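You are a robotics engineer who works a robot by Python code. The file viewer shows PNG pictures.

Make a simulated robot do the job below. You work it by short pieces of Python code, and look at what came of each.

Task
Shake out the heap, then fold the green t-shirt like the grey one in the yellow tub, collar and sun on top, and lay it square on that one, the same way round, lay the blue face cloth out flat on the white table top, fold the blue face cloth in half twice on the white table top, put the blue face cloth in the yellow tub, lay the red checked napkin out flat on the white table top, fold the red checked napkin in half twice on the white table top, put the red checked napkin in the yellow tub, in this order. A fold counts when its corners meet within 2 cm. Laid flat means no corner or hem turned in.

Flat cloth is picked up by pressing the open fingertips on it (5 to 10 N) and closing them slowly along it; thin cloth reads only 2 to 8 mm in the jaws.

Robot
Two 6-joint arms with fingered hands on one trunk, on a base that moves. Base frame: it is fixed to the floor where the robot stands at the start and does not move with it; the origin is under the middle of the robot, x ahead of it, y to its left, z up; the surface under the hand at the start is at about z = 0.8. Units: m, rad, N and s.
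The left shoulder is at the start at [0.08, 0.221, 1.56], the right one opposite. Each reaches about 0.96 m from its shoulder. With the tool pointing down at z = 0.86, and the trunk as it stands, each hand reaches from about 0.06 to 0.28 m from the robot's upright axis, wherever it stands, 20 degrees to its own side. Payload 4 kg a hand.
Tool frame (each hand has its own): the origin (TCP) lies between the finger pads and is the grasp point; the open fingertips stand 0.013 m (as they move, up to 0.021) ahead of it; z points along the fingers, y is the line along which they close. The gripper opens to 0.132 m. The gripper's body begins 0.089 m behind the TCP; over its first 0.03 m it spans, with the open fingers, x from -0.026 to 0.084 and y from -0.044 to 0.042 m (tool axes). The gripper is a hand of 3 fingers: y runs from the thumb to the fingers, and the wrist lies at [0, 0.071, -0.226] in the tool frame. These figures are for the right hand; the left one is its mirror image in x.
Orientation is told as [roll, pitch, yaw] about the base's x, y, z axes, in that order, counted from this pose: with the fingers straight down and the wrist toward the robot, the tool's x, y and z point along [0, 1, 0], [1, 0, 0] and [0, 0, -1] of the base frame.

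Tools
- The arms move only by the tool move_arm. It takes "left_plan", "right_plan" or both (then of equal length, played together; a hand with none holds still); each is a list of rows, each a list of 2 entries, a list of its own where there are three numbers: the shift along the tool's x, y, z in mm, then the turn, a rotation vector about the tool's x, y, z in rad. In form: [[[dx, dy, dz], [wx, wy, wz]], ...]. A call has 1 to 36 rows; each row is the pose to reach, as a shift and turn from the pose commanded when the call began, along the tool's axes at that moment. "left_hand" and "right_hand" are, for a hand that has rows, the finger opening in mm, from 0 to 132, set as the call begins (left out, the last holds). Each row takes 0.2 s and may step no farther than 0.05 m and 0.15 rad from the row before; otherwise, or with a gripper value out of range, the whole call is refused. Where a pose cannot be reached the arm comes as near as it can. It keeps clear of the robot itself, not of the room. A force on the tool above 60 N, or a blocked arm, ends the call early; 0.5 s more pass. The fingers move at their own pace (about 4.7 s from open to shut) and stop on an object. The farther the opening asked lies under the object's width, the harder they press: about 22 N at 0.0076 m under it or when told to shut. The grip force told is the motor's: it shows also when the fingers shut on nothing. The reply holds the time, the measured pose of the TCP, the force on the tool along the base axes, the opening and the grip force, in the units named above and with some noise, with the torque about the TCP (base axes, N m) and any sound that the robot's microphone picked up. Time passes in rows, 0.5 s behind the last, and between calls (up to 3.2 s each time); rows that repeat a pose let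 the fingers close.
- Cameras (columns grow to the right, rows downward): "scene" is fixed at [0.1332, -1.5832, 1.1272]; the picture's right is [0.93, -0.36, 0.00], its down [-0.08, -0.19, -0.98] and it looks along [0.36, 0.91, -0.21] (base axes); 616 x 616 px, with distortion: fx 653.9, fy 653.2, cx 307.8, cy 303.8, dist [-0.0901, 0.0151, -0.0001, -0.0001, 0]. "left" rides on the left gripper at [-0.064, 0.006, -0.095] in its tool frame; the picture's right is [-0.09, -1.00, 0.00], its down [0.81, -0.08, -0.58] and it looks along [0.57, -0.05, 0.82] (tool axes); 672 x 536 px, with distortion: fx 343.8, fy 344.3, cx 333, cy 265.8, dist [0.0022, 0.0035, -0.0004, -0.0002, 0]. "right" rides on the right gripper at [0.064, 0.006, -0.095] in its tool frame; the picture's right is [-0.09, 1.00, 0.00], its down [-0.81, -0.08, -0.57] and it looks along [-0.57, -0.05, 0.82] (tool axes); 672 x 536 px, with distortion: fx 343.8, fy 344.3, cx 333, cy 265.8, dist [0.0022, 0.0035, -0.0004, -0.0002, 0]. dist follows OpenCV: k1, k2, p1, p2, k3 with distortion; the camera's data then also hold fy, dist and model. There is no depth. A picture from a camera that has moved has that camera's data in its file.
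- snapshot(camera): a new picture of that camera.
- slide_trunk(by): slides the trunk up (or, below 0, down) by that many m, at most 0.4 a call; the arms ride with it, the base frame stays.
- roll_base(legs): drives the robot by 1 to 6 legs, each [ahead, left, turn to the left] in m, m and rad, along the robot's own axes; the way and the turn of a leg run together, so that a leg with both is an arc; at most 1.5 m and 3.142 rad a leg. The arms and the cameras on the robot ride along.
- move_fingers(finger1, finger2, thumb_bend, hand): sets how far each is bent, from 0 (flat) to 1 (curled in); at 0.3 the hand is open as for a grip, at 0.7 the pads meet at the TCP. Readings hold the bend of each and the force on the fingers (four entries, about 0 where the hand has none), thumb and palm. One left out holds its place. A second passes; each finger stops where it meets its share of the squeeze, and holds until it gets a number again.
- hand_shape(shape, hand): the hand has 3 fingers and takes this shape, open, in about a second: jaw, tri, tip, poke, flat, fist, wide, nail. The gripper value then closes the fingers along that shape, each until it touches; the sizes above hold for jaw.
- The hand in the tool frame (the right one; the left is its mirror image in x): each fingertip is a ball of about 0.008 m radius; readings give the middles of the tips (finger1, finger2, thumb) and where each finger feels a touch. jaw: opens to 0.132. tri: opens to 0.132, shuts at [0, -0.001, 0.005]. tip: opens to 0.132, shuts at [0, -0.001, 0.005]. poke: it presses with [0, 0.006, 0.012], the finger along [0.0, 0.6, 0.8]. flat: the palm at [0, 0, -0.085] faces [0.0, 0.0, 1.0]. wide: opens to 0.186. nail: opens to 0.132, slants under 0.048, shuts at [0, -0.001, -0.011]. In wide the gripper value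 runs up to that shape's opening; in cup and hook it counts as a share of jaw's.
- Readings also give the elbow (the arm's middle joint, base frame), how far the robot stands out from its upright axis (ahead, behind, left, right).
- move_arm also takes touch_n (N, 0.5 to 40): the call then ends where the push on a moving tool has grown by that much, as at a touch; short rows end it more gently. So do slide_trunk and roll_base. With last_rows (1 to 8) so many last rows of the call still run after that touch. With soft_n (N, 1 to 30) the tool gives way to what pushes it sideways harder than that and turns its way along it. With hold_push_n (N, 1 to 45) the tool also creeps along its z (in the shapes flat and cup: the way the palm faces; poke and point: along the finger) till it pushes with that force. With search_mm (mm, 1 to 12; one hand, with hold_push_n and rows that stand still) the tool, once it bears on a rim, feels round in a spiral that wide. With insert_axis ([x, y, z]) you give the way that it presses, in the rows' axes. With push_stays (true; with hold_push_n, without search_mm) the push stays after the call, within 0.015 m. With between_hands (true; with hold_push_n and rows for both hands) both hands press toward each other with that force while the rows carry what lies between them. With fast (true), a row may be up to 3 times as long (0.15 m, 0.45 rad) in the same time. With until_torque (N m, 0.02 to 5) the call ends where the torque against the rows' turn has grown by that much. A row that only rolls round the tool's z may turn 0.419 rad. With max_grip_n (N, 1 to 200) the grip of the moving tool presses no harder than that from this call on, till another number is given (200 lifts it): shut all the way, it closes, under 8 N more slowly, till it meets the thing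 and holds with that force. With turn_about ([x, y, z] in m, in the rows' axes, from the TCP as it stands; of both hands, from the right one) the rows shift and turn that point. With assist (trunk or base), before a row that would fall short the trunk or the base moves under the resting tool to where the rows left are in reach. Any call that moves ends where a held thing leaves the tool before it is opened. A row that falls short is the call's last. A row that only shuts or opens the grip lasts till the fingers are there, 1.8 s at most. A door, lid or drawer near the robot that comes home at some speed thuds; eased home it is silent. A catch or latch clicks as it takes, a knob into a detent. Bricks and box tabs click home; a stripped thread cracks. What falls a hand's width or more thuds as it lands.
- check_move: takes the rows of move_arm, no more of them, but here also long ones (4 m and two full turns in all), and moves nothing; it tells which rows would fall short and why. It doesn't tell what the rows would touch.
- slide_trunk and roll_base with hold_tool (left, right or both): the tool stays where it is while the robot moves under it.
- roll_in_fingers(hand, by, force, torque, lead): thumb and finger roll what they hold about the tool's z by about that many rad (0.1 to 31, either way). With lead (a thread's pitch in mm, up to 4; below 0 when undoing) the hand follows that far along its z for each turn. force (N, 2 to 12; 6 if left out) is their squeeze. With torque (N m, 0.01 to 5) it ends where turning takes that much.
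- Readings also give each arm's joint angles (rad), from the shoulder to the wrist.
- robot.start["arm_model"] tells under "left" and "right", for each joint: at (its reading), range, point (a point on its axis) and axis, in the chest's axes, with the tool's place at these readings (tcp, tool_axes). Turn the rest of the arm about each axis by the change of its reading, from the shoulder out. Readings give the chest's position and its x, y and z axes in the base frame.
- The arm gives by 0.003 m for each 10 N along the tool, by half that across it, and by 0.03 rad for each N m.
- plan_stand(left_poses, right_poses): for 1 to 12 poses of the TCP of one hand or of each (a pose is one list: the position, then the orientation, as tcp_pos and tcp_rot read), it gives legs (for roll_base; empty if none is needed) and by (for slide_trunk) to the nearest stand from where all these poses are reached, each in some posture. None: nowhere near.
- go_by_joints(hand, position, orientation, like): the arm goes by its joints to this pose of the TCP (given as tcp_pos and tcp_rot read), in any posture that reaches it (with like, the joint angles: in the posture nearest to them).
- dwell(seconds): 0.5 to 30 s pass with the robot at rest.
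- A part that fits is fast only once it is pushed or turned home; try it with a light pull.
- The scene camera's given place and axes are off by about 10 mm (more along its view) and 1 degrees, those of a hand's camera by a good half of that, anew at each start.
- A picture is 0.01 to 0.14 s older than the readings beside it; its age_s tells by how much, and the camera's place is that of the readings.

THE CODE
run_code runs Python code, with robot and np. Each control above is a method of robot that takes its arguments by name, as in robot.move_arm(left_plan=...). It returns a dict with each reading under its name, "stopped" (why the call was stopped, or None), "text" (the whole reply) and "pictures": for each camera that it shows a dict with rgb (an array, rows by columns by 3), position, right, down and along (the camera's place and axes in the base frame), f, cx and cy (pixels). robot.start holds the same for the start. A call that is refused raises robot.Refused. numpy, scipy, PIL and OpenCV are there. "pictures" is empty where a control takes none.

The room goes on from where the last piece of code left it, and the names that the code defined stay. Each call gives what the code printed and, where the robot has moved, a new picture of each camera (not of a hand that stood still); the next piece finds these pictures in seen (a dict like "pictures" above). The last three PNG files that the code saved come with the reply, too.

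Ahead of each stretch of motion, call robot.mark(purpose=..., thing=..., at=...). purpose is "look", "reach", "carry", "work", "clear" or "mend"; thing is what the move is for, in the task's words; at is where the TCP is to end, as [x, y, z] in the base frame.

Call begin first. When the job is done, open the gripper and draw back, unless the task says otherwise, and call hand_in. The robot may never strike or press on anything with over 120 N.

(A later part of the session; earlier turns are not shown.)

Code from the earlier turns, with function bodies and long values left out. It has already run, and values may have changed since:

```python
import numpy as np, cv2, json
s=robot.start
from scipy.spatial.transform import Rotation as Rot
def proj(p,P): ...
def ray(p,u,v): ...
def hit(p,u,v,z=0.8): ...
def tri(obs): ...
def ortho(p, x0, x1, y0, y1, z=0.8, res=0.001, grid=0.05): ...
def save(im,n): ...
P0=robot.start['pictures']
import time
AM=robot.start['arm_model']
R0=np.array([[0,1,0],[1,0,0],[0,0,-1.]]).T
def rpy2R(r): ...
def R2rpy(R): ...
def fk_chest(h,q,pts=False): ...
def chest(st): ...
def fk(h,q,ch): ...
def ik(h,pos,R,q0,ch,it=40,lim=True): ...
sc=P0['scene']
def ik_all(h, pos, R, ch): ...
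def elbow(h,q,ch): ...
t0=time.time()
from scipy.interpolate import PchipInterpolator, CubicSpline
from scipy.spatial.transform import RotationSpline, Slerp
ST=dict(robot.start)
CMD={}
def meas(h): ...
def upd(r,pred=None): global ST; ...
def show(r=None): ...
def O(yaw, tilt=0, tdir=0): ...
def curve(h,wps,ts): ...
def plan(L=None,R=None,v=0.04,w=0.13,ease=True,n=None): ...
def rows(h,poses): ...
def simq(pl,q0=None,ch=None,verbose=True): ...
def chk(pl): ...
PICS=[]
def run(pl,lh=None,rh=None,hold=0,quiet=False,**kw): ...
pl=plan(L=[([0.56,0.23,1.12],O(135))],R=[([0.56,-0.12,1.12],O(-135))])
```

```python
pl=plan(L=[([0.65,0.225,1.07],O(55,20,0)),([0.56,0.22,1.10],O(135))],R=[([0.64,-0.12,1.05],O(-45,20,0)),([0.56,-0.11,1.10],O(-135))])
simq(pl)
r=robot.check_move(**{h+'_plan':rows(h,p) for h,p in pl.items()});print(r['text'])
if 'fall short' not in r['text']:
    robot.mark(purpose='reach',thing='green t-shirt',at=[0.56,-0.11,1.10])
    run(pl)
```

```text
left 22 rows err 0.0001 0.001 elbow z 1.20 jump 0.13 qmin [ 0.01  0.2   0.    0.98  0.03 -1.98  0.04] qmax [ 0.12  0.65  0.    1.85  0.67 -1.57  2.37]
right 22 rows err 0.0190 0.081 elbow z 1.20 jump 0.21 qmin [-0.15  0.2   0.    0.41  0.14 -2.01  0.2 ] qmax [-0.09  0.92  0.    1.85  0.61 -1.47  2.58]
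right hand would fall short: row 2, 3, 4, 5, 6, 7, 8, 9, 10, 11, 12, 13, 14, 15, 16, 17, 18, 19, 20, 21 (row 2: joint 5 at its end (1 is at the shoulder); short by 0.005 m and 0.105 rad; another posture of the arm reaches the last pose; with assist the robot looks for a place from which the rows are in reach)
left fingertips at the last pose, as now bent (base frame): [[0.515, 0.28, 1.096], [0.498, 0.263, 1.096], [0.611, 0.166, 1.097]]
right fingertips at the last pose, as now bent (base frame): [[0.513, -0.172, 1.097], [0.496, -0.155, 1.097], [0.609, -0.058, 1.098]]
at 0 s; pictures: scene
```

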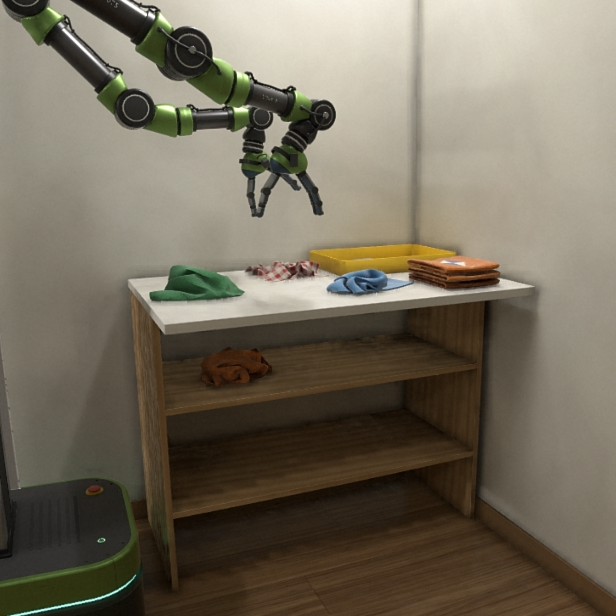

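```python
def jplan(goals,v=0.04,w=0.13,seeds=None):
    ch=chest(ST);F={}
    for h,(p,r) in goals.items():
        q0=np.array(ST[h+'_joint angles']);q1,ep,er=ik(h,p,r,(seeds or {}).get(h,q0),ch,it=100)
        assert ep<0.002 and er<0.01,(h,ep,er,q1)
        p0,r0=fk(h,q0,ch);dp=CMD[h][0]-p0
        F[h]=(q0,q1,dp)
    tt=np.linspace(0,1,101);ds=np.zeros(100)
    def at(h,t):
        q0,q1,dp=F[h];p,r=fk(h,q0+(q1-q0)*t,ch);return p+dp*(1-t),Rot.from_matrix(r).as_matrix()
    for h in F:
        A=[at(h,t) for t in tt]
        ds=np.maximum(ds,[max(np.linalg.norm(b[0]-a[0])/v,Rot.from_matrix(b[1]@a[1].T).magnitude()/w) for a,b in zip(A,A[1:])])
    S=np.r_[0,np.cumsum(ds+1e-9)];N=int(np.ceil(S[-1]+1.6));wt=np.ones(N)
    if N>=4: wt[0]=wt[-1]=0.4;wt[1]=wt[-2]=0.8
    t=np.interp(np.cumsum(wt)/wt.sum()*S[-1],S,tt)
    return {h:[at(h,x) for x in t] for h in F}
def ok(pl,v=False):
    simq(pl,verbose=v)
    r=robot.check_move(**{h+'_plan':rows(h,p[:36]) for h,p in pl.items()})
    bad='fall short' in r['text']
    if bad: print(r['text']);simq(pl)
    return not bad
pl=jplan({'left':([0.56,0.22,1.10],O(135)),'right':([0.56,-0.11,1.10],O(-135))},seeds={'left':[0.1,.2,0,1.85,.6,-1.6,2.37],'right':[-.1,.2,0,1.85,.6,-1.6,2.5]})
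for h in pl: print(np.array([p for p,r in pl[h]])[::3].round(3))
if ok(pl,True):
    robot.mark(purpose='reach',thing='green t-shirt',at=[0.56,-0.11,1.10])
    t0=time.time();run(pl);print(time.time()-t0)
```

```text
[[0.729 0.224 1.031]
 [0.727 0.246 1.041]
 [0.712 0.265 1.051]
 [0.686 0.277 1.059]
 [0.654 0.278 1.066]
 [0.619 0.266 1.074]
 [0.584 0.243 1.086]
 [0.56  0.22  1.1  ]]
[[ 0.655 -0.125  1.017]
 [ 0.675 -0.142  1.013]
 [ 0.681 -0.157  1.018]
 [ 0.671 -0.165  1.028]
 [ 0.649 -0.165  1.04 ]
 [ 0.619 -0.154  1.056]
 [ 0.585 -0.132  1.078]
 [ 0.56  -0.11   1.1  ]]
left 22 rows err 0.0002 0.000 elbow z 1.20 jump 0.12 qmin [ 0.    0.2   0.    0.97  0.01 -1.8   0.05] qmax [ 0.11  0.65  0.    1.85  0.53 -1.57  2.38]
right 22 rows err 0.0001 0.000 elbow z 1.20 jump 0.13 qmin [-0.15  0.2   0.    0.29  0.11 -1.94  0.2 ] qmax [-0.14  0.98  0.    1.85  0.4  -1.47  2.58]
t 6.0 stopped: None base [0.0014, -0.001, -0.001] H 1.5602
  left [0.5584, 0.2197, 1.1009] [  0.    0.2 135.2] F [-0.2, 0.2, -0.2] gap 0.1319 gf 0.0 [0.1, 0.0, 0.0, 0.0, 0.1, 0.0] q [ 0.12  0.19  0.    1.87  0.53 -1.58  2.38]
  right [0.5561, -0.1104, 1.1015] [ 2.000e-01 -1.000e-01 -1.349e+02] F [0.3, -0.2, 0.0] gap 0.1319 gf 0.1 [0.0, 0.1, 0.0, 0.0, 0.1, 0.0] q [-0.14  0.19  0.    1.88  0.39 -1.48  2.58]
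2.0412025451660156
at 6 s; pictures: scene, right, left
```

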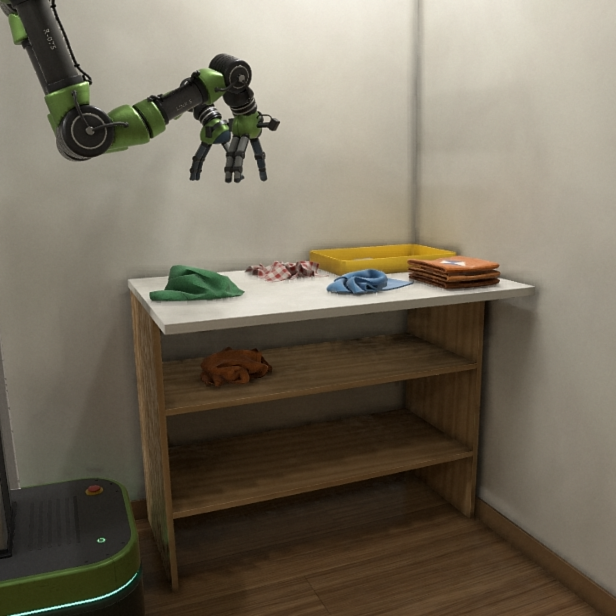

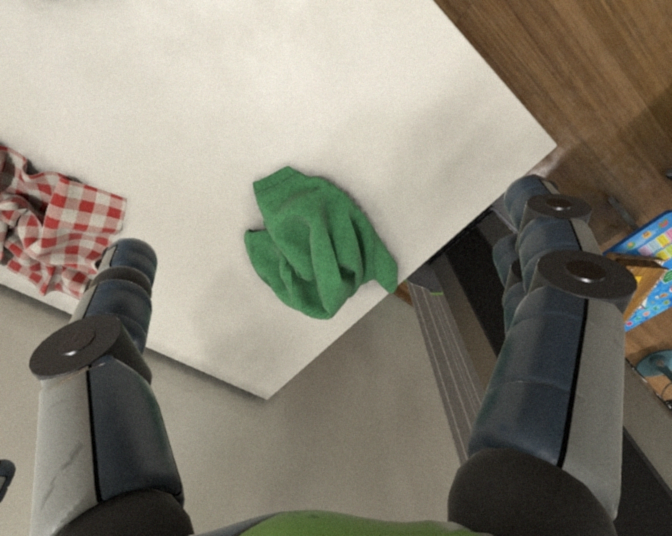

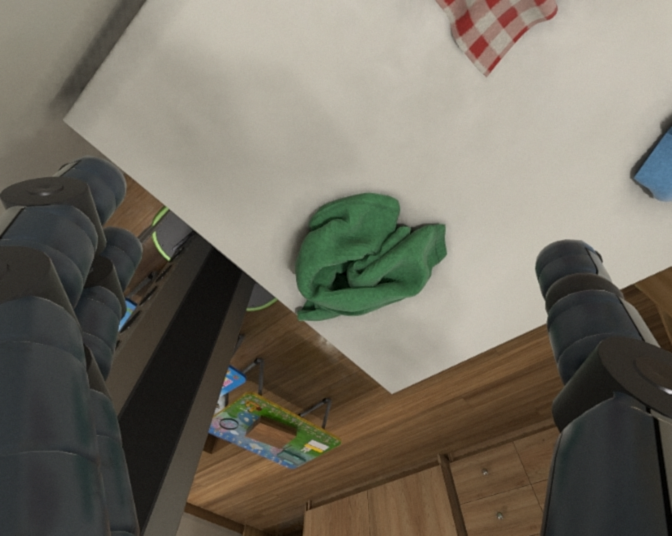

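```python
def avg(cam,n=4):
    ps=[]
    for _ in range(n):
        r=robot.snapshot(camera=cam);p=r['pictures'][cam] if 'pictures' in r else r;ps.append(p)
    p=dict(ps[-1]);p['rgb']=np.mean([q['rgb'].astype(float) for q in ps],0).round().astype(np.uint8);return p
def crop(p,u0,v0,u1,v1,k=5,gam=0.8,step=20):
    im=cv2.resize(p['rgb'][v0:v1,u0:u1],None,fx=k,fy=k,interpolation=cv2.INTER_CUBIC)
    im=np.ascontiguousarray((255*(im/255.)**gam).astype(np.uint8))
    for u in range(-(-u0//step)*step,u1,step):
        c=int((u-u0+.5)*k);cv2.line(im,(c,0),(c,8),(255,0,255),1);cv2.putText(im,str(u),(c-12,20),0,0.4,(255,0,255),1)
    for v in range(-(-v0//step)*step,v1,step):
        c=int((v-v0+.5)*k);cv2.line(im,(0,c),(8,c),(255,0,255),1);cv2.putText(im,str(v),(10,c+4),0,0.4,(255,0,255),1)
    return im
A={c:avg(c) for c in('left','right')}
save(crop(A['left'],280,175,460,335,6,0.7),'a.png');save(crop(A['right'],230,155,410,330,6,0.7),'b.png')
save(np.hstack([ortho(A[c],0.3,0.9,-0.27,0.42,res=0.001) for c in('left','right')]),'c.png')
print(tri([(A['left'],64,120),(A['right'],267,399)]),tri([(A['left'],392,392),(A['right'],557,146)]),tri([(A['left'],487,76),(A['right'],126,197)]))
```

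```text
(array([0.30976096, 0.39068442, 0.78653162]), [array([-0.9,  0.8]), array([-0.4, -0.5])]) (array([ 0.32978488, -0.2342839 ,  0.80613629]), [array([ 1.2, -1.5]), array([2.3, 2.2])]) (array([0.68582368, 0.13568073, 0.80189741]), [array([-5.1,  3.6]), array([-4.7, -2. ])])
at 6 s; pictures: a.png, b.png, c.png
```

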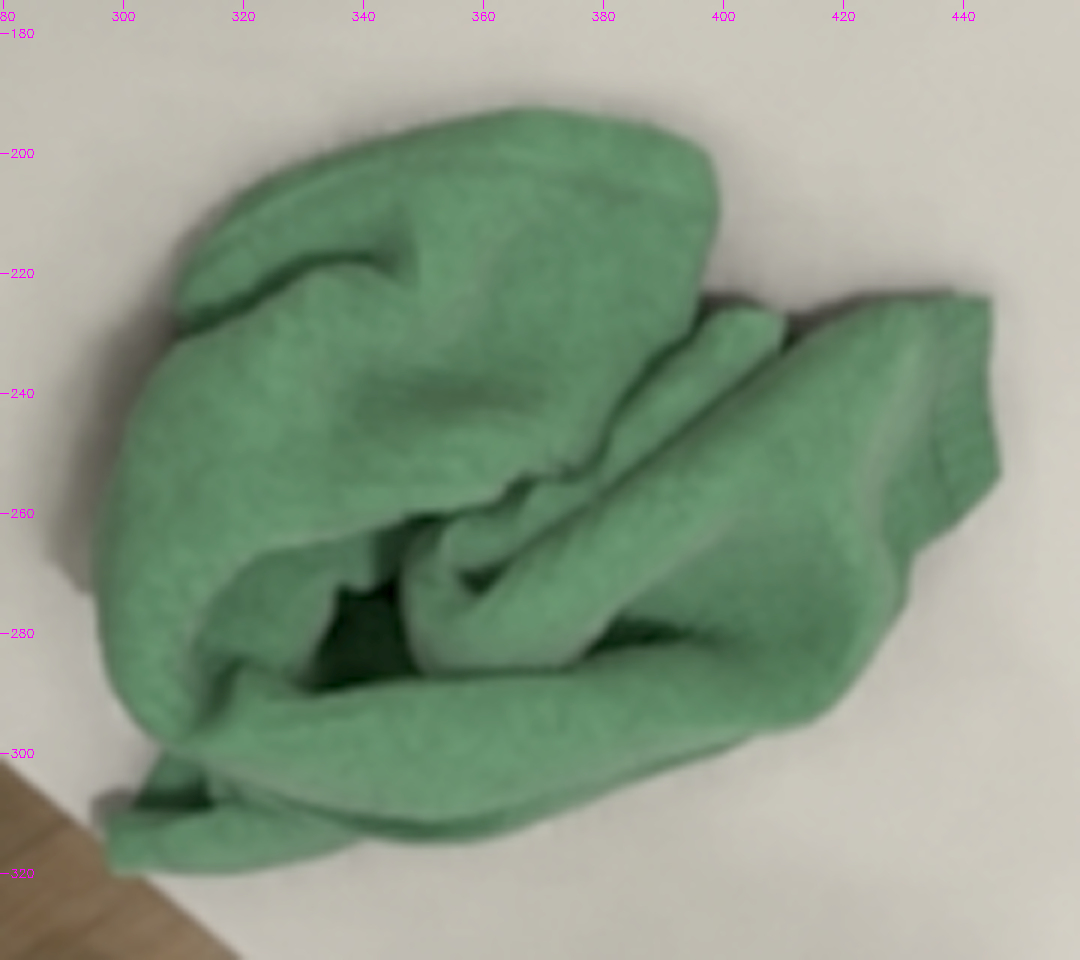

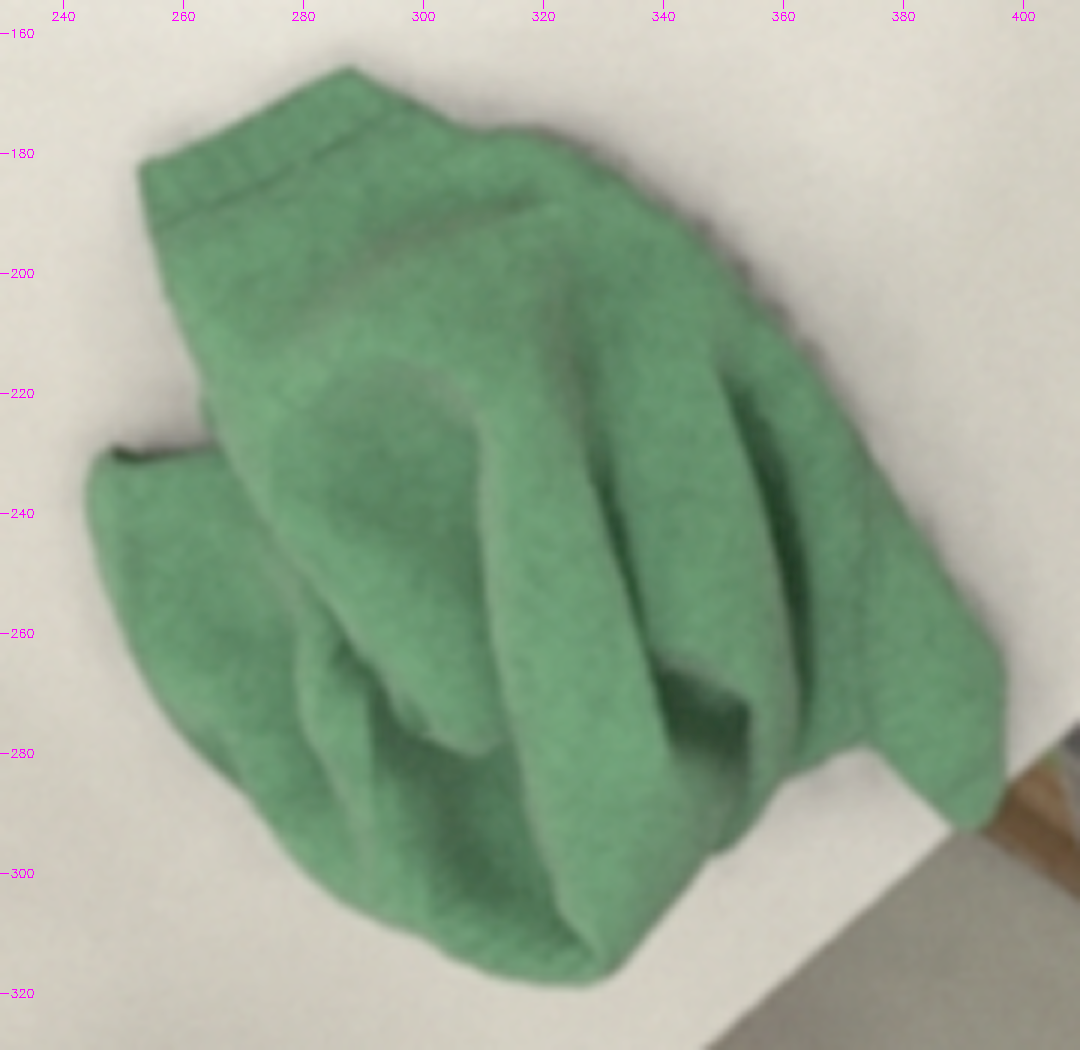

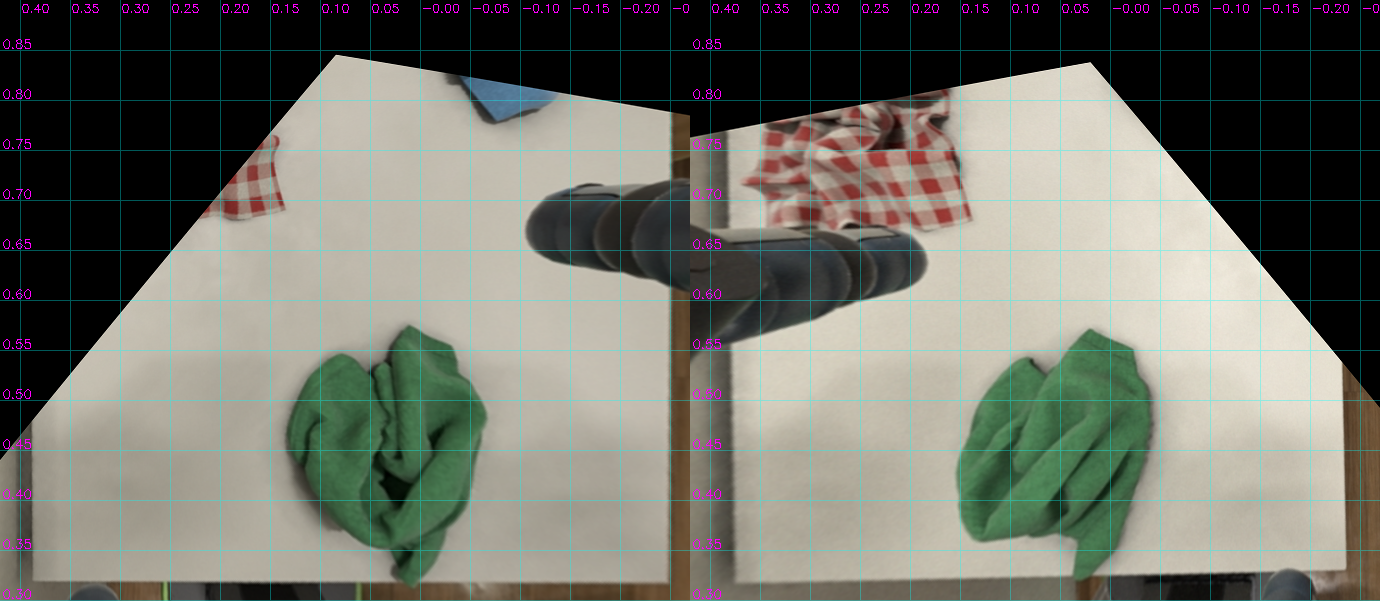

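```python
from scipy.optimize import least_squares
from scipy.ndimage import map_coordinates, gaussian_filter
CAL={c:np.zeros(6) for c in('left','right','scene')}
def cal(p,c,x=None):
    x=CAL[c] if x is None else x
    M=np.array([p['right'],p['down'],p['along']]).T
    M2=M@Rot.from_rotvec(x[:3]).as_matrix();q=dict(p)
    q['right'],q['down'],q['along']=M2.T;q['position']=p['position']+M@x[3:];return q
def edgepts(p,a,b,n=12,w=9):
    g=gaussian_filter(p['rgb'].astype(float).mean(2),0.8);a=np.array(a,float);b=np.array(b,float);d=(b-a)/np.linalg.norm(b-a);nn=np.array([-d[1],d[0]]);out=[]
    for t in np.linspace(0,1,n):
        c=a+(b-a)*t;s_=np.arange(-w,w,0.1);pr=0
        for o in(-2,-1,0,1,2):
            pp=c+o*d+s_[:,None]*nn;pr=pr+map_coordinates(g,[pp[:,1],pp[:,0]],order=3,mode='nearest')
        out.append(c+s_[np.argmax(np.abs(np.gradient(pr)))]*nn)
    return np.array(out)
EL=[] # cam, pic, edge name, pts
def addedge(c,p,name,a,b,w=4): EL.append((c,p,name,edgepts(p,a,b,w=w)))
addedge('right',P0['right'],'R',(160,250),(495,218));addedge('right',P0['right'],'R',(600,207),(665,201));addedge('right',P0['right'],'N',(4,193),(47,254))
addedge('left',P0['left'],'B',(305,246),(540,337),3)
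addedge('left',A['left'],'N',(70,125),(95,146));addedge('left',A['left'],'N',(135,180),(290,309));addedge('left',A['left'],'N',(312,327),(386,387));addedge('left',A['left'],'R',(400,389),(540,326));addedge('left',A['left'],'B',(70,112),(143,5),3)
addedge('right',A['right'],'R',(440,7),(552,140));addedge('right',A['right'],'N',(548,153),(530,168));addedge('right',A['right'],'N',(495,200),(405,278));addedge('right',A['right'],'N',(380,299),(275,392));addedge('right',A['right'],'B',(155,351),(258,395),3)
PT=[[('left',P0['left'],594,7),('left',A['left'],487,76),('right',A['right'],126,197)],
    [('left',A['left'],444.5,223.7),('right',A['right'],252.5,181.5)],[('left',A['left'],446,253.5),('right',A['right'],288,165.5)],
    [('scene',P0['scene'],164.5,326),('right',P0['right'],52,260.5),('left',A['left'],392,392),('right',A['right'],557,146)],
    [('scene',P0['scene'],128,279.5),('left',A['left'],64,120),('right',A['right'],267,399)]]
ZT=[0.8,0.004]
def bundle():
    X0=[tri([(p,u,v) for c,p,u,v in o])[0] for o in PT]
    def res(x):
        C={'left':x[:6],'right':x[6:12],'scene':x[12:18]};z,xn,yr,yb,th=x[18:23];r=[]
        for c,sg in(('left',[.007]*3+[.004]*3),('right',[.007]*3+[.004]*3),('scene',[.012]*3+[.01]*3)): r+=list(C[c]/sg)
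        r+=[(z-ZT[0])/ZT[1],th/0.01]
        ex=np.array([np.cos(th),np.sin(th),0]);ey=np.array([-np.sin(th),np.cos(th),0])
        for c,p,nm,pts in EL:
            q=cal(p,c,C[c])
            for u,v in pts[[1,6,10]]:
                H_=hit(q,u,v,z);d=np.linalg.norm(H_-q['position'])
                r.append({'N':H_@ex-xn,'R':H_@ey-yr,'B':H_@ey-yb}[nm]/(d/343*(2 if nm=='B' else 1)))
        for i,o in enumerate(PT):
            for c,p,u,v in o: r+=list(proj(cal(p,c,C[c]),x[23+3*i:26+3*i])-[u,v])
        return np.array(r)
    x0=np.r_[np.zeros(18),0.8,0.325,-0.24,0.385,0,np.ravel(X0)]
    so=least_squares(res,x0,loss='soft_l1',x_scale=0.01)
    for i,c in enumerate(('left','right','scene')): CAL[c]=so.x[6*i:6*i+6];print(c,np.degrees(CAL[c][:3]).round(2),(CAL[c][3:]*1000).round(1))
    print(so.x[18:23].round(4),so.x[23:].reshape(-1,3).round(4),'rms',np.sqrt(np.mean(so.fun[20:]**2)),np.abs(so.fun[20:]).max())
bundle()
Ac={c:cal(A[c],c) for c in A}
save(np.hstack([ortho(Ac[c],0.3,0.62,-0.1,0.2,res=0.0005) for c in('left','right')]),'c.png')
```

```text
left [-0.04  0.16 -0.83] [-3.1 -1.9 11. ]
right [0.04 0.05 0.35] [ 1.4  0.6 -7.5]
scene [-0.   -0.29  0.08] [-5.1  0.  -0.8]
[ 0.7978  0.3199 -0.2462  0.377   0.0141] [[ 0.6843  0.1379  0.7958]
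 [ 0.5726  0.018   0.7992]
 [ 0.5513 -0.025   0.7975]
 [ 0.324  -0.2409  0.798 ]
 [ 0.3149  0.3809  0.7965]] rms 0.2593477205729556 1.2808411287865624
at 6 s; pictures: c.png
```

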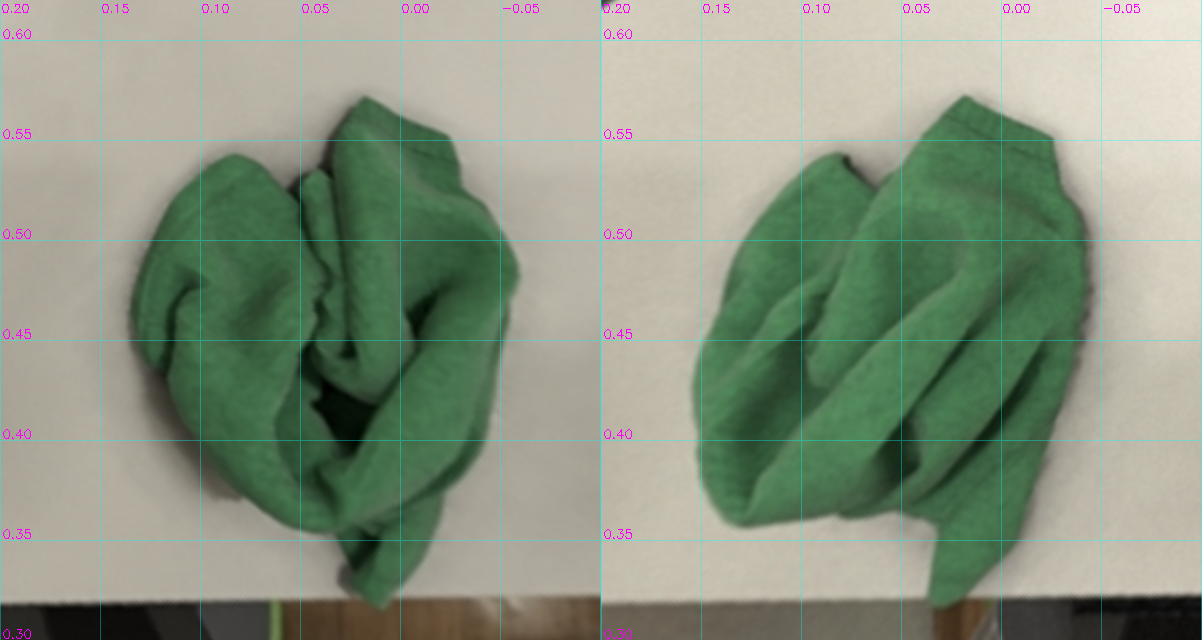

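```python
G=np.array([0.549,-0.008,0.85])
pl=plan(R=[([0.552,-0.03,0.94],O(-150)),(G,O(-155))])
if ok(pl,True):
    robot.mark(purpose='reach',thing='green t-shirt',at=[0.549,-0.008,0.815])
    run(pl,rh=46,hold=0)
print(ST['right_fingertips'])
def tips(h):
    p,r=meas(h);return (p+np.array(ST[h+'_fingertips'])@r.T)
print(tips('right').round(4))
```

```text
right 9 rows err 0.0106 0.116 elbow z 1.20 jump 0.14 qmin [-0.42  0.15  0.    1.05  0.02 -1.42  2.6 ] qmax [-0.16  0.25  0.    1.82  0.38 -0.6   3.  ]
right hand would fall short: row 8, 9 (row 8: joint 6 at its end (1 is at the shoulder); short by 0.02 m and 0.035 rad; no clear posture reaches the last pose from here; it does with the base 0.1 m ahead and 0.0 to the left; it does with the tool turned by [-0.087, -0.244, 0.0] rad about the base axes; with assist the robot looks for a place from which the rows are in reach)
right fingertips at the last pose, as now bent (base frame): [[0.484, -0.051, 0.847], [0.474, -0.029, 0.847], [0.614, 0.023, 0.848]]
right 9 rows err 0.0106 0.116 elbow z 1.20 jump 0.14 qmin [-0.42  0.15  0.    1.05  0.02 -1.42  2.6 ] qmax [-0.16  0.25  0.    1.82  0.38 -0.6   3.  ]
[[0.012, 0.0741, 0.0047], [-0.0118, 0.0743, 0.0059], [-0.0004, -0.0756, 0.0039]]
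[[ 0.5123 -0.1714  1.097 ]
 [ 0.4953 -0.1547  1.0957]
 [ 0.6092 -0.0566  1.0974]]
at 6 s; pictures: scene
```

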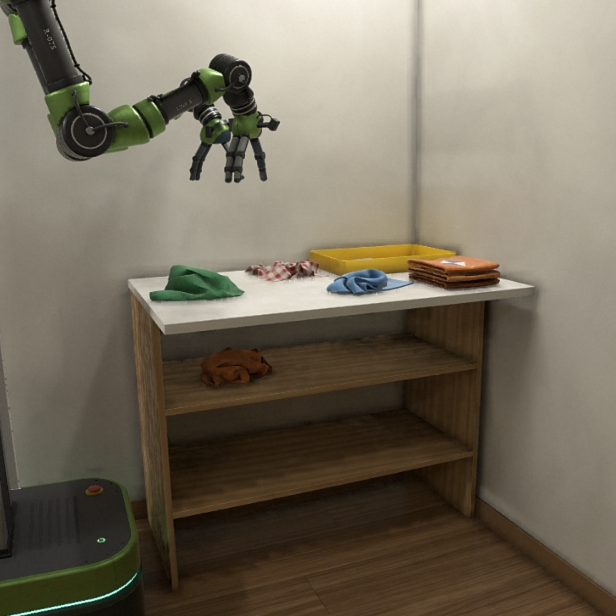

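```python
G=np.array([0.551,-0.007,0.85])
pl=plan(R=[([0.552,-0.025,0.94],O(-130)),(G,O(-128))])
if ok(pl,True):
    robot.mark(purpose='reach',thing='green t-shirt',at=[0.551,-0.007,0.815])
    run(pl,rh=40,hold=0)
print(ST['right_fingertips'])
print(tips('right').round(4))
```

```text
right 9 rows err 0.0000 0.000 elbow z 1.20 jump 0.15 qmin [-0.35  0.17  0.    0.99  0.38 -1.43  2.28] qmax [-0.16  0.28  0.    1.81  0.53 -0.73  2.57]
t 8.3 stopped: None base [0.0014, -0.001, -0.001] H 1.5602
  left [0.5584, 0.2197, 1.101] [1.000e-01 2.000e-01 1.352e+02] F [-0.1, 0.0, 0.1] gap 0.1319 gf 0.1 [0.0, 0.0, 0.1, 0.0, 0.1, 0.0] q [ 0.11  0.19  0.    1.87  0.53 -1.58  2.38]
  right [0.5475, -0.0076, 0.8516] [   0.2   -0.2 -128.1] F [-0.5, 0.2, 0.8] gap 0.0391 gf 0.0 [0.0, 0.1, 0.1, 0.0, 0.0, 0.1] q [-0.36  0.25  0.    1.05  0.51 -0.74  2.31]
[[0.0122, 0.0268, 0.0048], [-0.0121, 0.0266, 0.0044], [-0.0001, -0.0276, 0.0041]]
[[ 0.5406 -0.0362  0.8469]
 [ 0.5216 -0.0211  0.8472]
 [ 0.5645  0.0142  0.8474]]
at 8 s; pictures: scene, right
```

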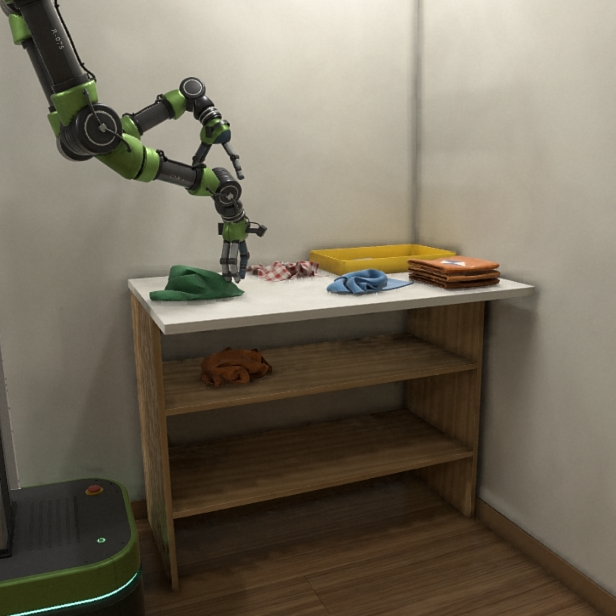

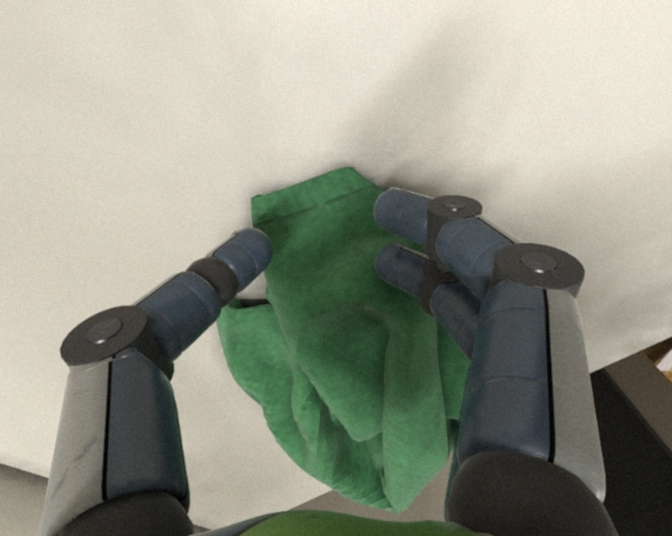

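```python
def upd(r,pred=None):
    global ST
    ST=r
    for h in('left','right'): CMD[h]=meas(h)
    return r
upd(ST)
B=avg('right')
save(crop(B,210,140,480,400,4,0.7),'a.png')
Bc=cal(B,'right')
for uv in[(251,197),(351,166),(385,191)]:print(hit(Bc,*uv),hit(B,*uv))
for t in tips('right'):print(proj(B,t),proj(Bc,t))
```

```text
[0.57359394 0.01882923 0.8       ] [0.5726832 0.0198526 0.8      ]
[ 0.55177613 -0.02525939  0.8       ] [ 0.55201538 -0.02255155  0.8       ]
[ 0.53184696 -0.02881194  0.8       ] [ 0.53297418 -0.02604948  0.8       ]
[414.12077919 211.95701047] [404.21095483 213.54642875]
[410.97020214 274.20245137] [402.57948807 272.01158233]
[253.84265013 258.75754464] [254.45295021 258.33354183]
at 8 s; pictures: a.png
```

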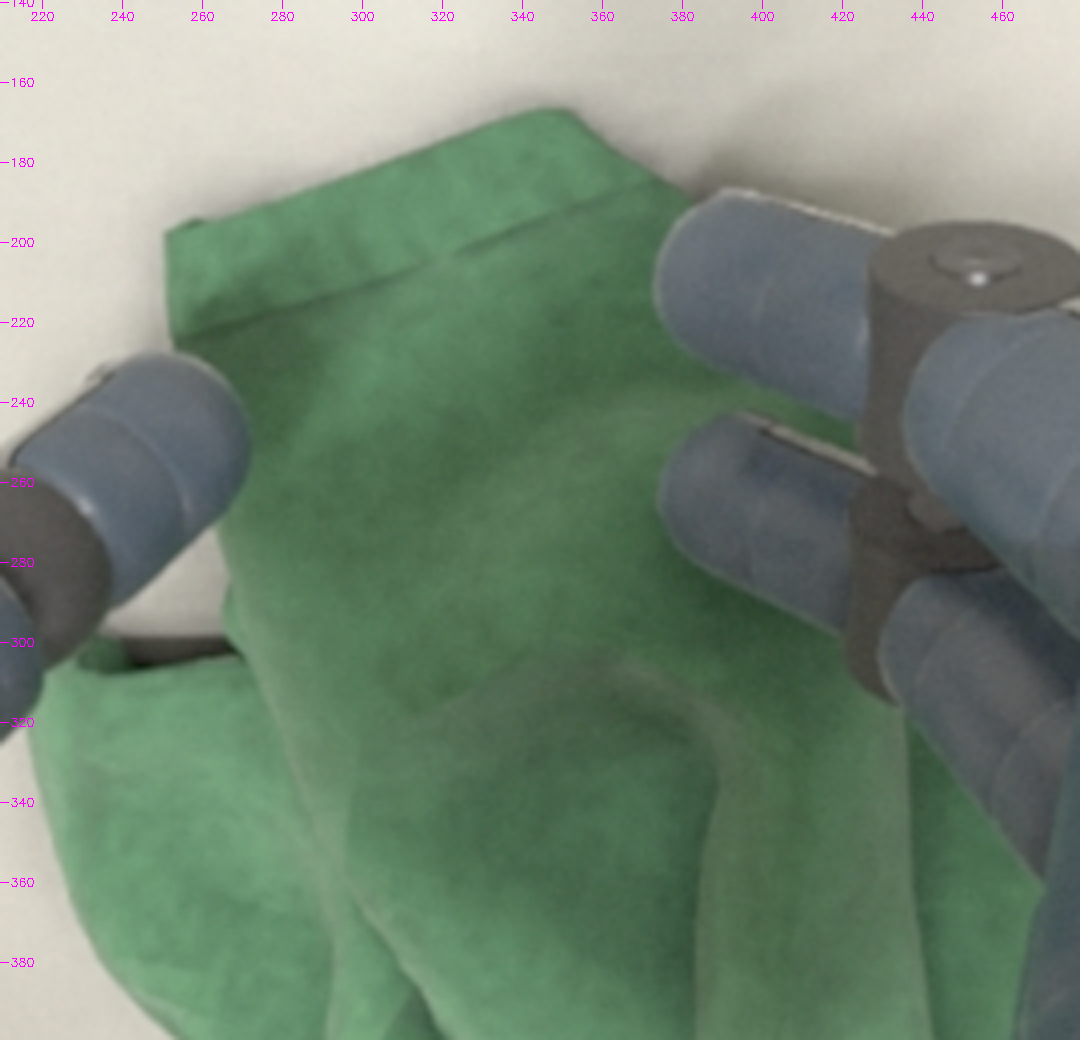

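```python
def line(h,p1,step=0.01,R1=None):
    p0,r0=CMD[h];p1=np.array(p1,float);n=max(1,int(np.ceil(np.linalg.norm(p1-p0)/step)))
    return [(p0+(p1-p0)*(i+1)/n,r0) for i in range(n)]
robot.mark(purpose='reach',thing='green t-shirt',at=[0.552,-0.004,0.813])
pl=plan(R=[([0.552,-0.004,0.828],None),([0.552,-0.004,0.806],None)],v=0.005,ease=False)
r=run(pl,touch_n=4);print(r['text'])
```

```text
t 10.9 stopped: stopped in row 10 (right hand): the force on the tool changed by as much as was asked; the commanded pose now lies on the row's line, as far along as the tool got base [0.0014, -0.001, -0.001] H 1.5602
  left [0.5588, 0.2198, 1.1009] [1.000e-01 2.000e-01 1.352e+02] F [-0.4, -0.5, 0.1] gap 0.1319 gf 0.1 [0.0, 0.0, 0.0, 0.1, 0.1, 0.1] q [ 0.11  0.19  0.    1.87  0.53 -1.58  2.38]
  right [0.553, -0.0033, 0.8162] [ 1.000e-01 -2.000e-01 -1.282e+02] F [-0.4, 0.5, 2.7] gap 0.0401 gf 0.0 [0.0, 0.0, 0.0, 0.0, 0.0, 0.1] q [-0.36  0.34  0.    0.81  0.61 -0.61  2.19]
t: 10.9
left_tcp_pos: [0.5588, 0.2198, 1.1009]
left_tcp_rot: [0.002, 0.003, 2.36]
left_ft_force: [-0.4, -0.5, 0.1]
left_torque: [0.04, -0.05, 0.03]
left_finger_gap: 0.1319
left_finger_force: 0.1
left_shape: jaw
left_bend: [0.3, 0.3, 0.3]
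left_finger forces: [0.0, 0.0, 0.0, 0.1, 0.1, 0.1]
left_fingertips: [[-0.0123, 0.0734, 0.0056], [0.0124, 0.0739, 0.0048], [-0.0003, -0.0754, 0.0042]]
left_joint angles: [0.113, 0.19, 0.0, 1.873, 0.529, -1.576, 2.382]
left_elbow: [0.188, 0.233, 1.199]
right_tcp_pos: [0.553, -0.0033, 0.8162]
right_tcp_rot: [0.002, -0.003, -2.237]
right_ft_force: [-0.4, 0.5, 2.7]
right_torque: [-0.07, 0.05, -0.02]
right_finger_gap: 0.0401
right_finger_force: 0.0
right_shape: jaw
right_bend: [0.58, 0.58, 0.58]
right_finger forces: [0.0, 0.0, 0.0, 0.0, 0.0, 0.1]
right_fingertips: [[0.012, 0.0278, 0.0044], [-0.0124, 0.0281, 0.0043], [0.0003, -0.0285, 0.0043]]
right_joint angles: [-0.363, 0.339, 0.0, 0.806, 0.609, -0.611, 2.189]
right_elbow: [0.23, -0.164, 1.219]
right joints allow a turn about the tool's z of: [0.349, -0.698]
trunk travel left (down, up): [-0.813, 0.027]
robot x, y, heading: [0.0014, -0.001, -0.001]
stands out: [0.63, 0.29, 0.33, 0.31]
chest position: [0.0042, 0.0009, 1.5602]
chest axes: [[1.0, 0.0, -0.0027], [0.0, 1.0, -0.0006], [0.0027, 0.0006, 1.0]]
stopped in row 10 (right hand): the force on the tool changed by as much as was asked; the commanded pose now lies on the row's line, as far along as the tool got
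at 11 s; pictures: scene, right
```

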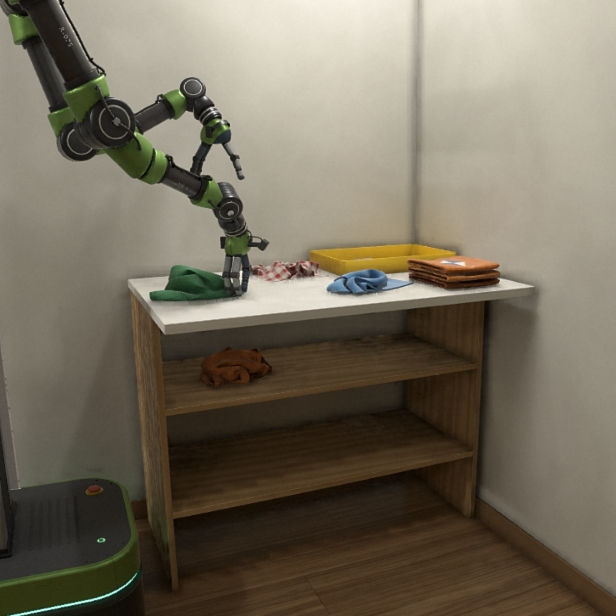

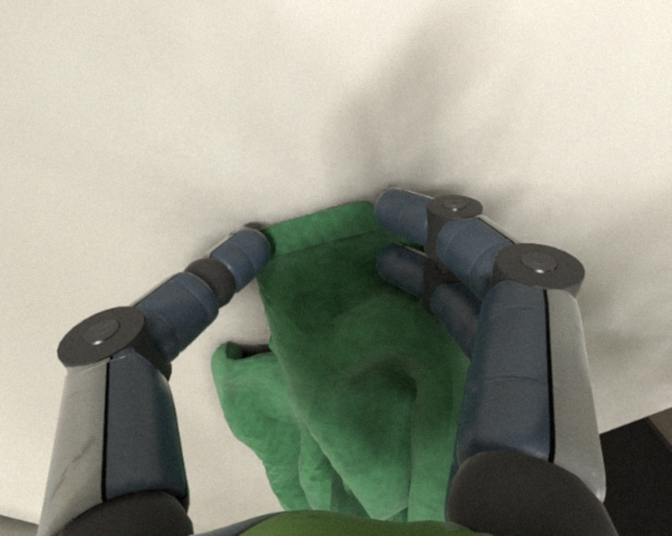

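```python
def still(hs,n): return {h:[CMD[h]]*n for h in hs}
r=run(still(['right'],12),rh=0,hold_push_n=7);print(r['text'].split('chest axes')[1]);print(ST['right_fingertips'],ST['right_torque'])
```

```text
t 16.1 stopped: None base [0.0014, -0.001, -0.001] H 1.5603
  left [0.5578, 0.2196, 1.1015] [  0.    0.2 135.2] F [-0.3, -0.4, 0.3] gap 0.1319 gf 0.1 [0.0, 0.1, 0.1, 0.0, 0.0, 0.1] q [ 0.11  0.19  0.    1.87  0.53 -1.58  2.38]
  right [0.5527, -0.0035, 0.8144] [ 2.000e-01 -1.000e-01 -1.282e+02] F [-1.1, -1.2, 7.9] gap 0.0 gf 22.4 [2.8, 0.0, 0.1, 0.0, 1.4, 0.0] q [-0.36  0.35  0.    0.78  0.62 -0.6   2.17]
: [[1.0, 0.0, -0.0016], [0.0, 1.0, -0.0004], [0.0016, 0.0004, 1.0]]
[[0.012, 0.0057, 0.0049], [-0.0125, 0.0054, 0.0042], [-0.0002, -0.007, 0.0036]] [0.03, 0.06, 0.01]
at 16 s; pictures: scene, right
```

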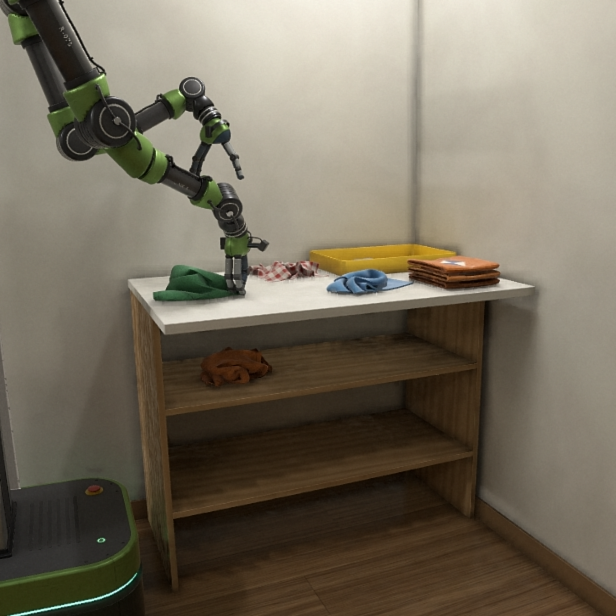

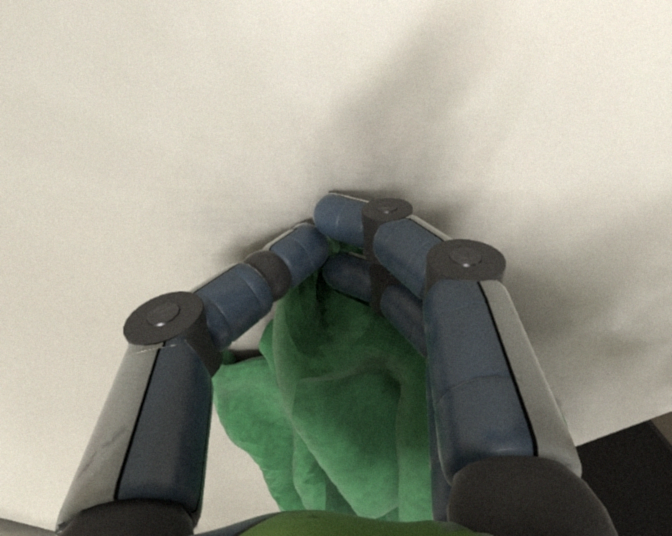

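```python
robot.mark(purpose='work',thing='green t-shirt (shake out)',at=[0.55,-0.02,0.95])
pl=plan(R=[([0.55,-0.005,0.85],None),([0.55,-0.02,0.95],None)],v=0.025)
run(pl);print(ST['right_fingertips'])
```

```text
t 18.1 stopped: None base [0.0014, -0.001, -0.001] H 1.5602
  left [0.5584, 0.2196, 1.101] [1.000e-01 2.000e-01 1.352e+02] F [0.0, 0.3, 0.3] gap 0.1319 gf 0.0 [0.0, 0.0, 0.0, 0.1, 0.0, 0.0] q [ 0.11  0.19  0.    1.87  0.53 -1.58  2.38]
  right [0.5489, -0.0213, 0.9472] [ 2.000e-01 -1.000e-01 -1.281e+02] F [-0.6, 0.0, 0.0] gap 0.0 gf 22.2 [0.0, 0.1, 0.1, 0.0, 0.0, 0.0] q [-0.33  0.18  0.    1.44  0.41 -1.04  2.46]
[[0.0117, 0.0049, 0.0049], [-0.0125, 0.0054, 0.0042], [-0.0003, -0.0059, 0.0026]]
at 18 s; pictures: scene, right
```

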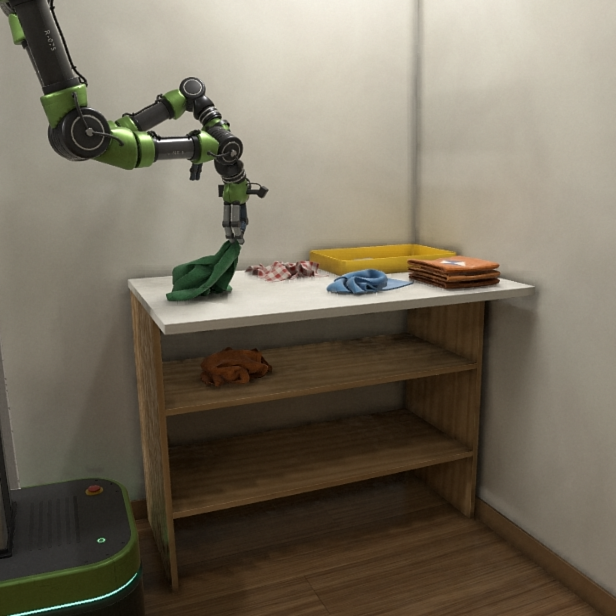

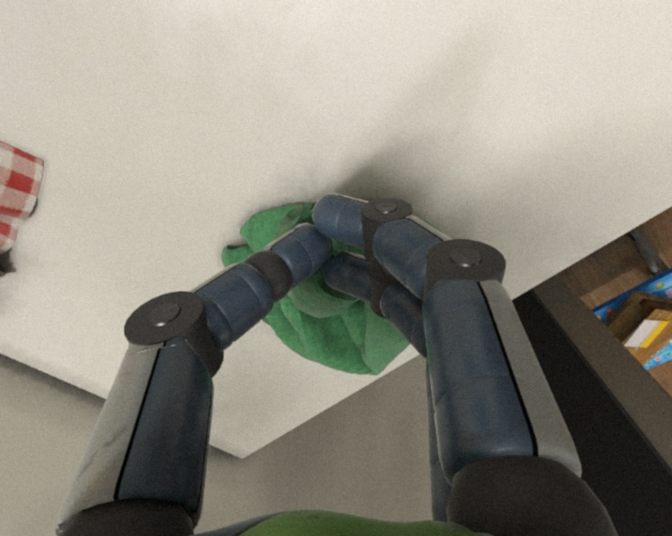

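```python
pl=plan(R=[([0.55,-0.04,1.12],O(-130,15,0)),([0.57,-0.06,1.33],O(-130,45,0))],v=0.04)
if ok(pl,True):
    robot.mark(purpose='work',thing='green t-shirt (shake out)',at=[0.57,-0.06,1.33])
    run(pl,hold=3)
    S1=avg('scene');L1=avg('left')
    save(crop(S1,170,0,330,310,4,0.7),'a.png');save(crop(L1,200,150,672,536,2,0.7),'b.png')
```

```text
right 12 rows err 0.0000 0.000 elbow z 1.19 jump 0.13 qmin [-0.34  0.08  0.    1.48  0.2  -1.25  2.43] qmax [-0.33  0.17  0.    2.39  0.41 -1.05  2.55]
t 21.5 stopped: None base [0.0014, -0.001, -0.001] H 1.5602
  left [0.5582, 0.2195, 1.1011] [1.000e-01 2.000e-01 1.352e+02] F [-0.1, 0.2, 0.5] gap 0.1319 gf 0.1 [0.1, 0.0, 0.0, 0.1, 0.1, 0.0] q [ 0.11  0.19  0.    1.87  0.53 -1.58  2.38]
  right [0.5708, -0.0613, 1.3305] [  37.2   27.2 -120.5] F [-0.9, -1.3, -2.5] gap 0.0 gf 21.8 [0.0, 0.0, 0.0, 0.0, 0.0, 0.2] q [-0.34  0.15  0.    2.41  0.21 -1.24  2.43]
at 24 s; pictures: scene, right, a.png, b.png
```

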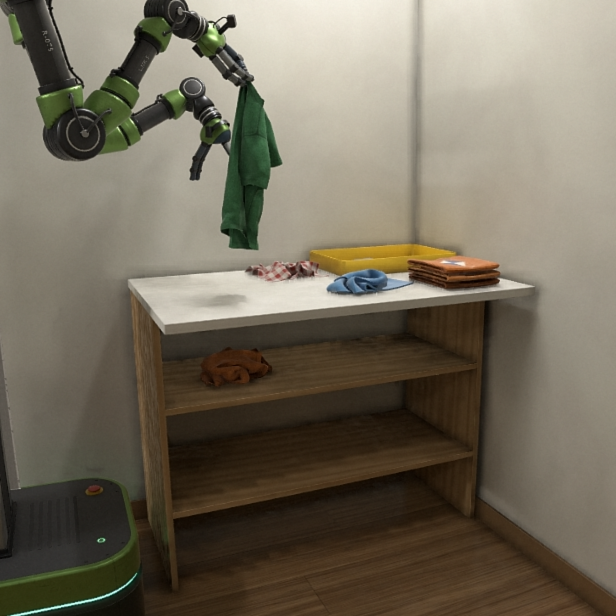

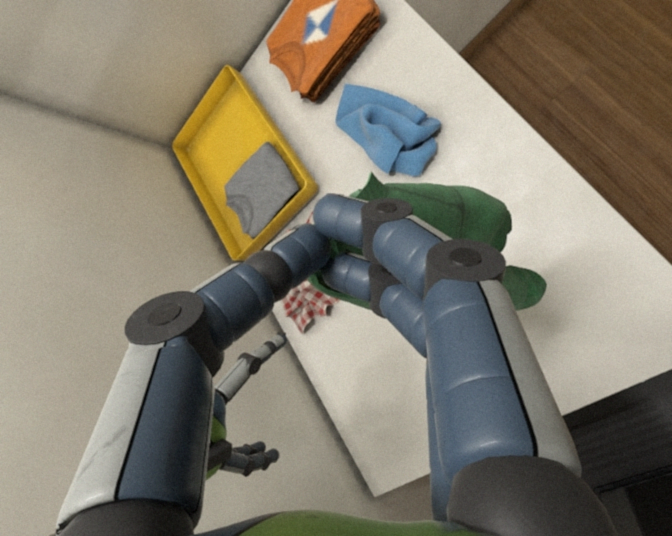

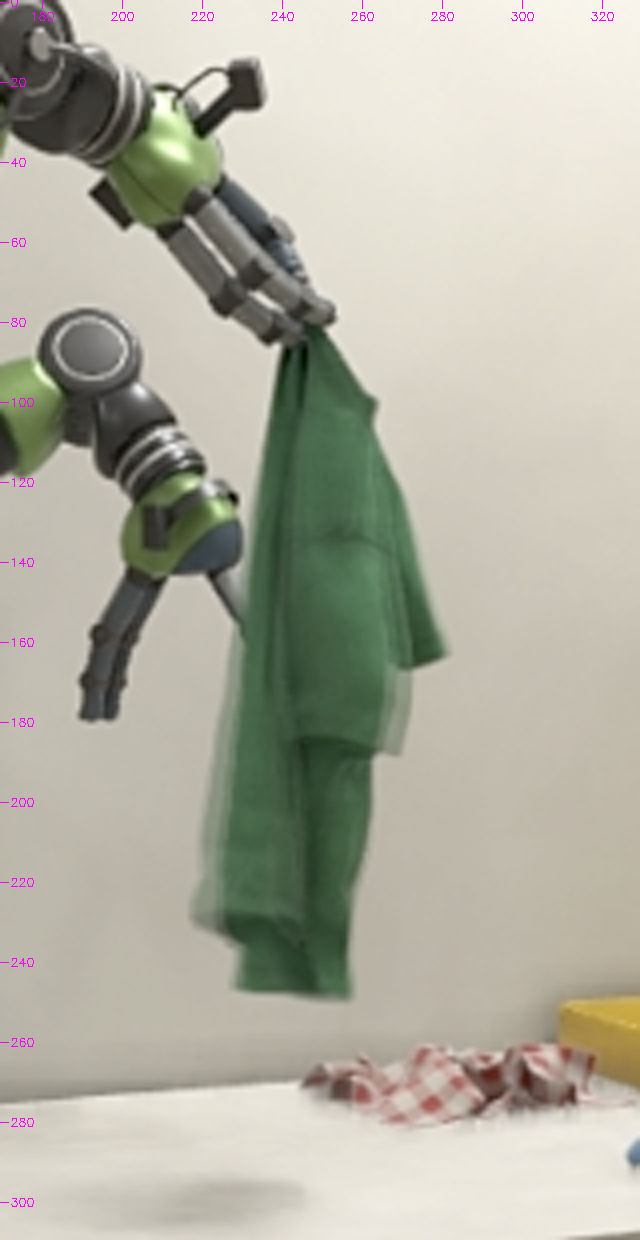

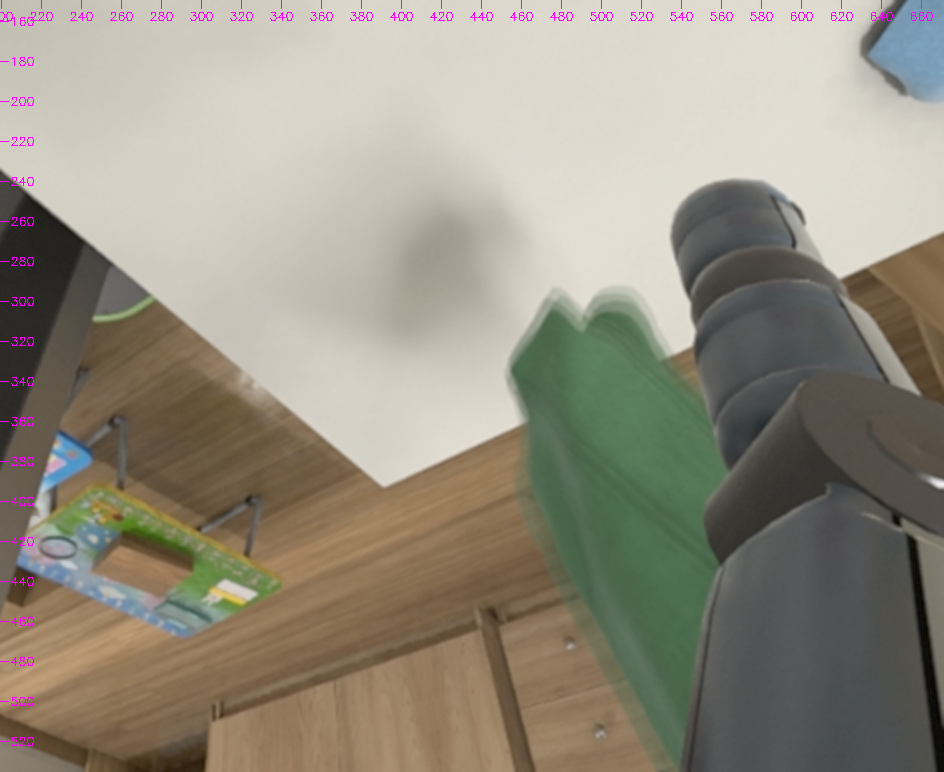

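```python
def snap(cam):
    r=robot.snapshot(camera=cam);return r['pictures'][cam] if 'pictures' in r else r
R1=avg('right')
save(ortho(cal(R1,'right'),0.7,1.4,-0.28,0.42,z=0.82,res=0.0007),'c.png')
S1=avg('scene',2);L1=avg('left',2)
save(crop(S1,200,60,300,260,6,0.55),'a.png');save(np.hstack([crop(L1,430,270,600,536,3,0.6)[:780],crop(R1,280,130,560,390,3,0.6)]),'b.png')
```

```text
at 26 s; pictures: c.png, a.png, b.png
```

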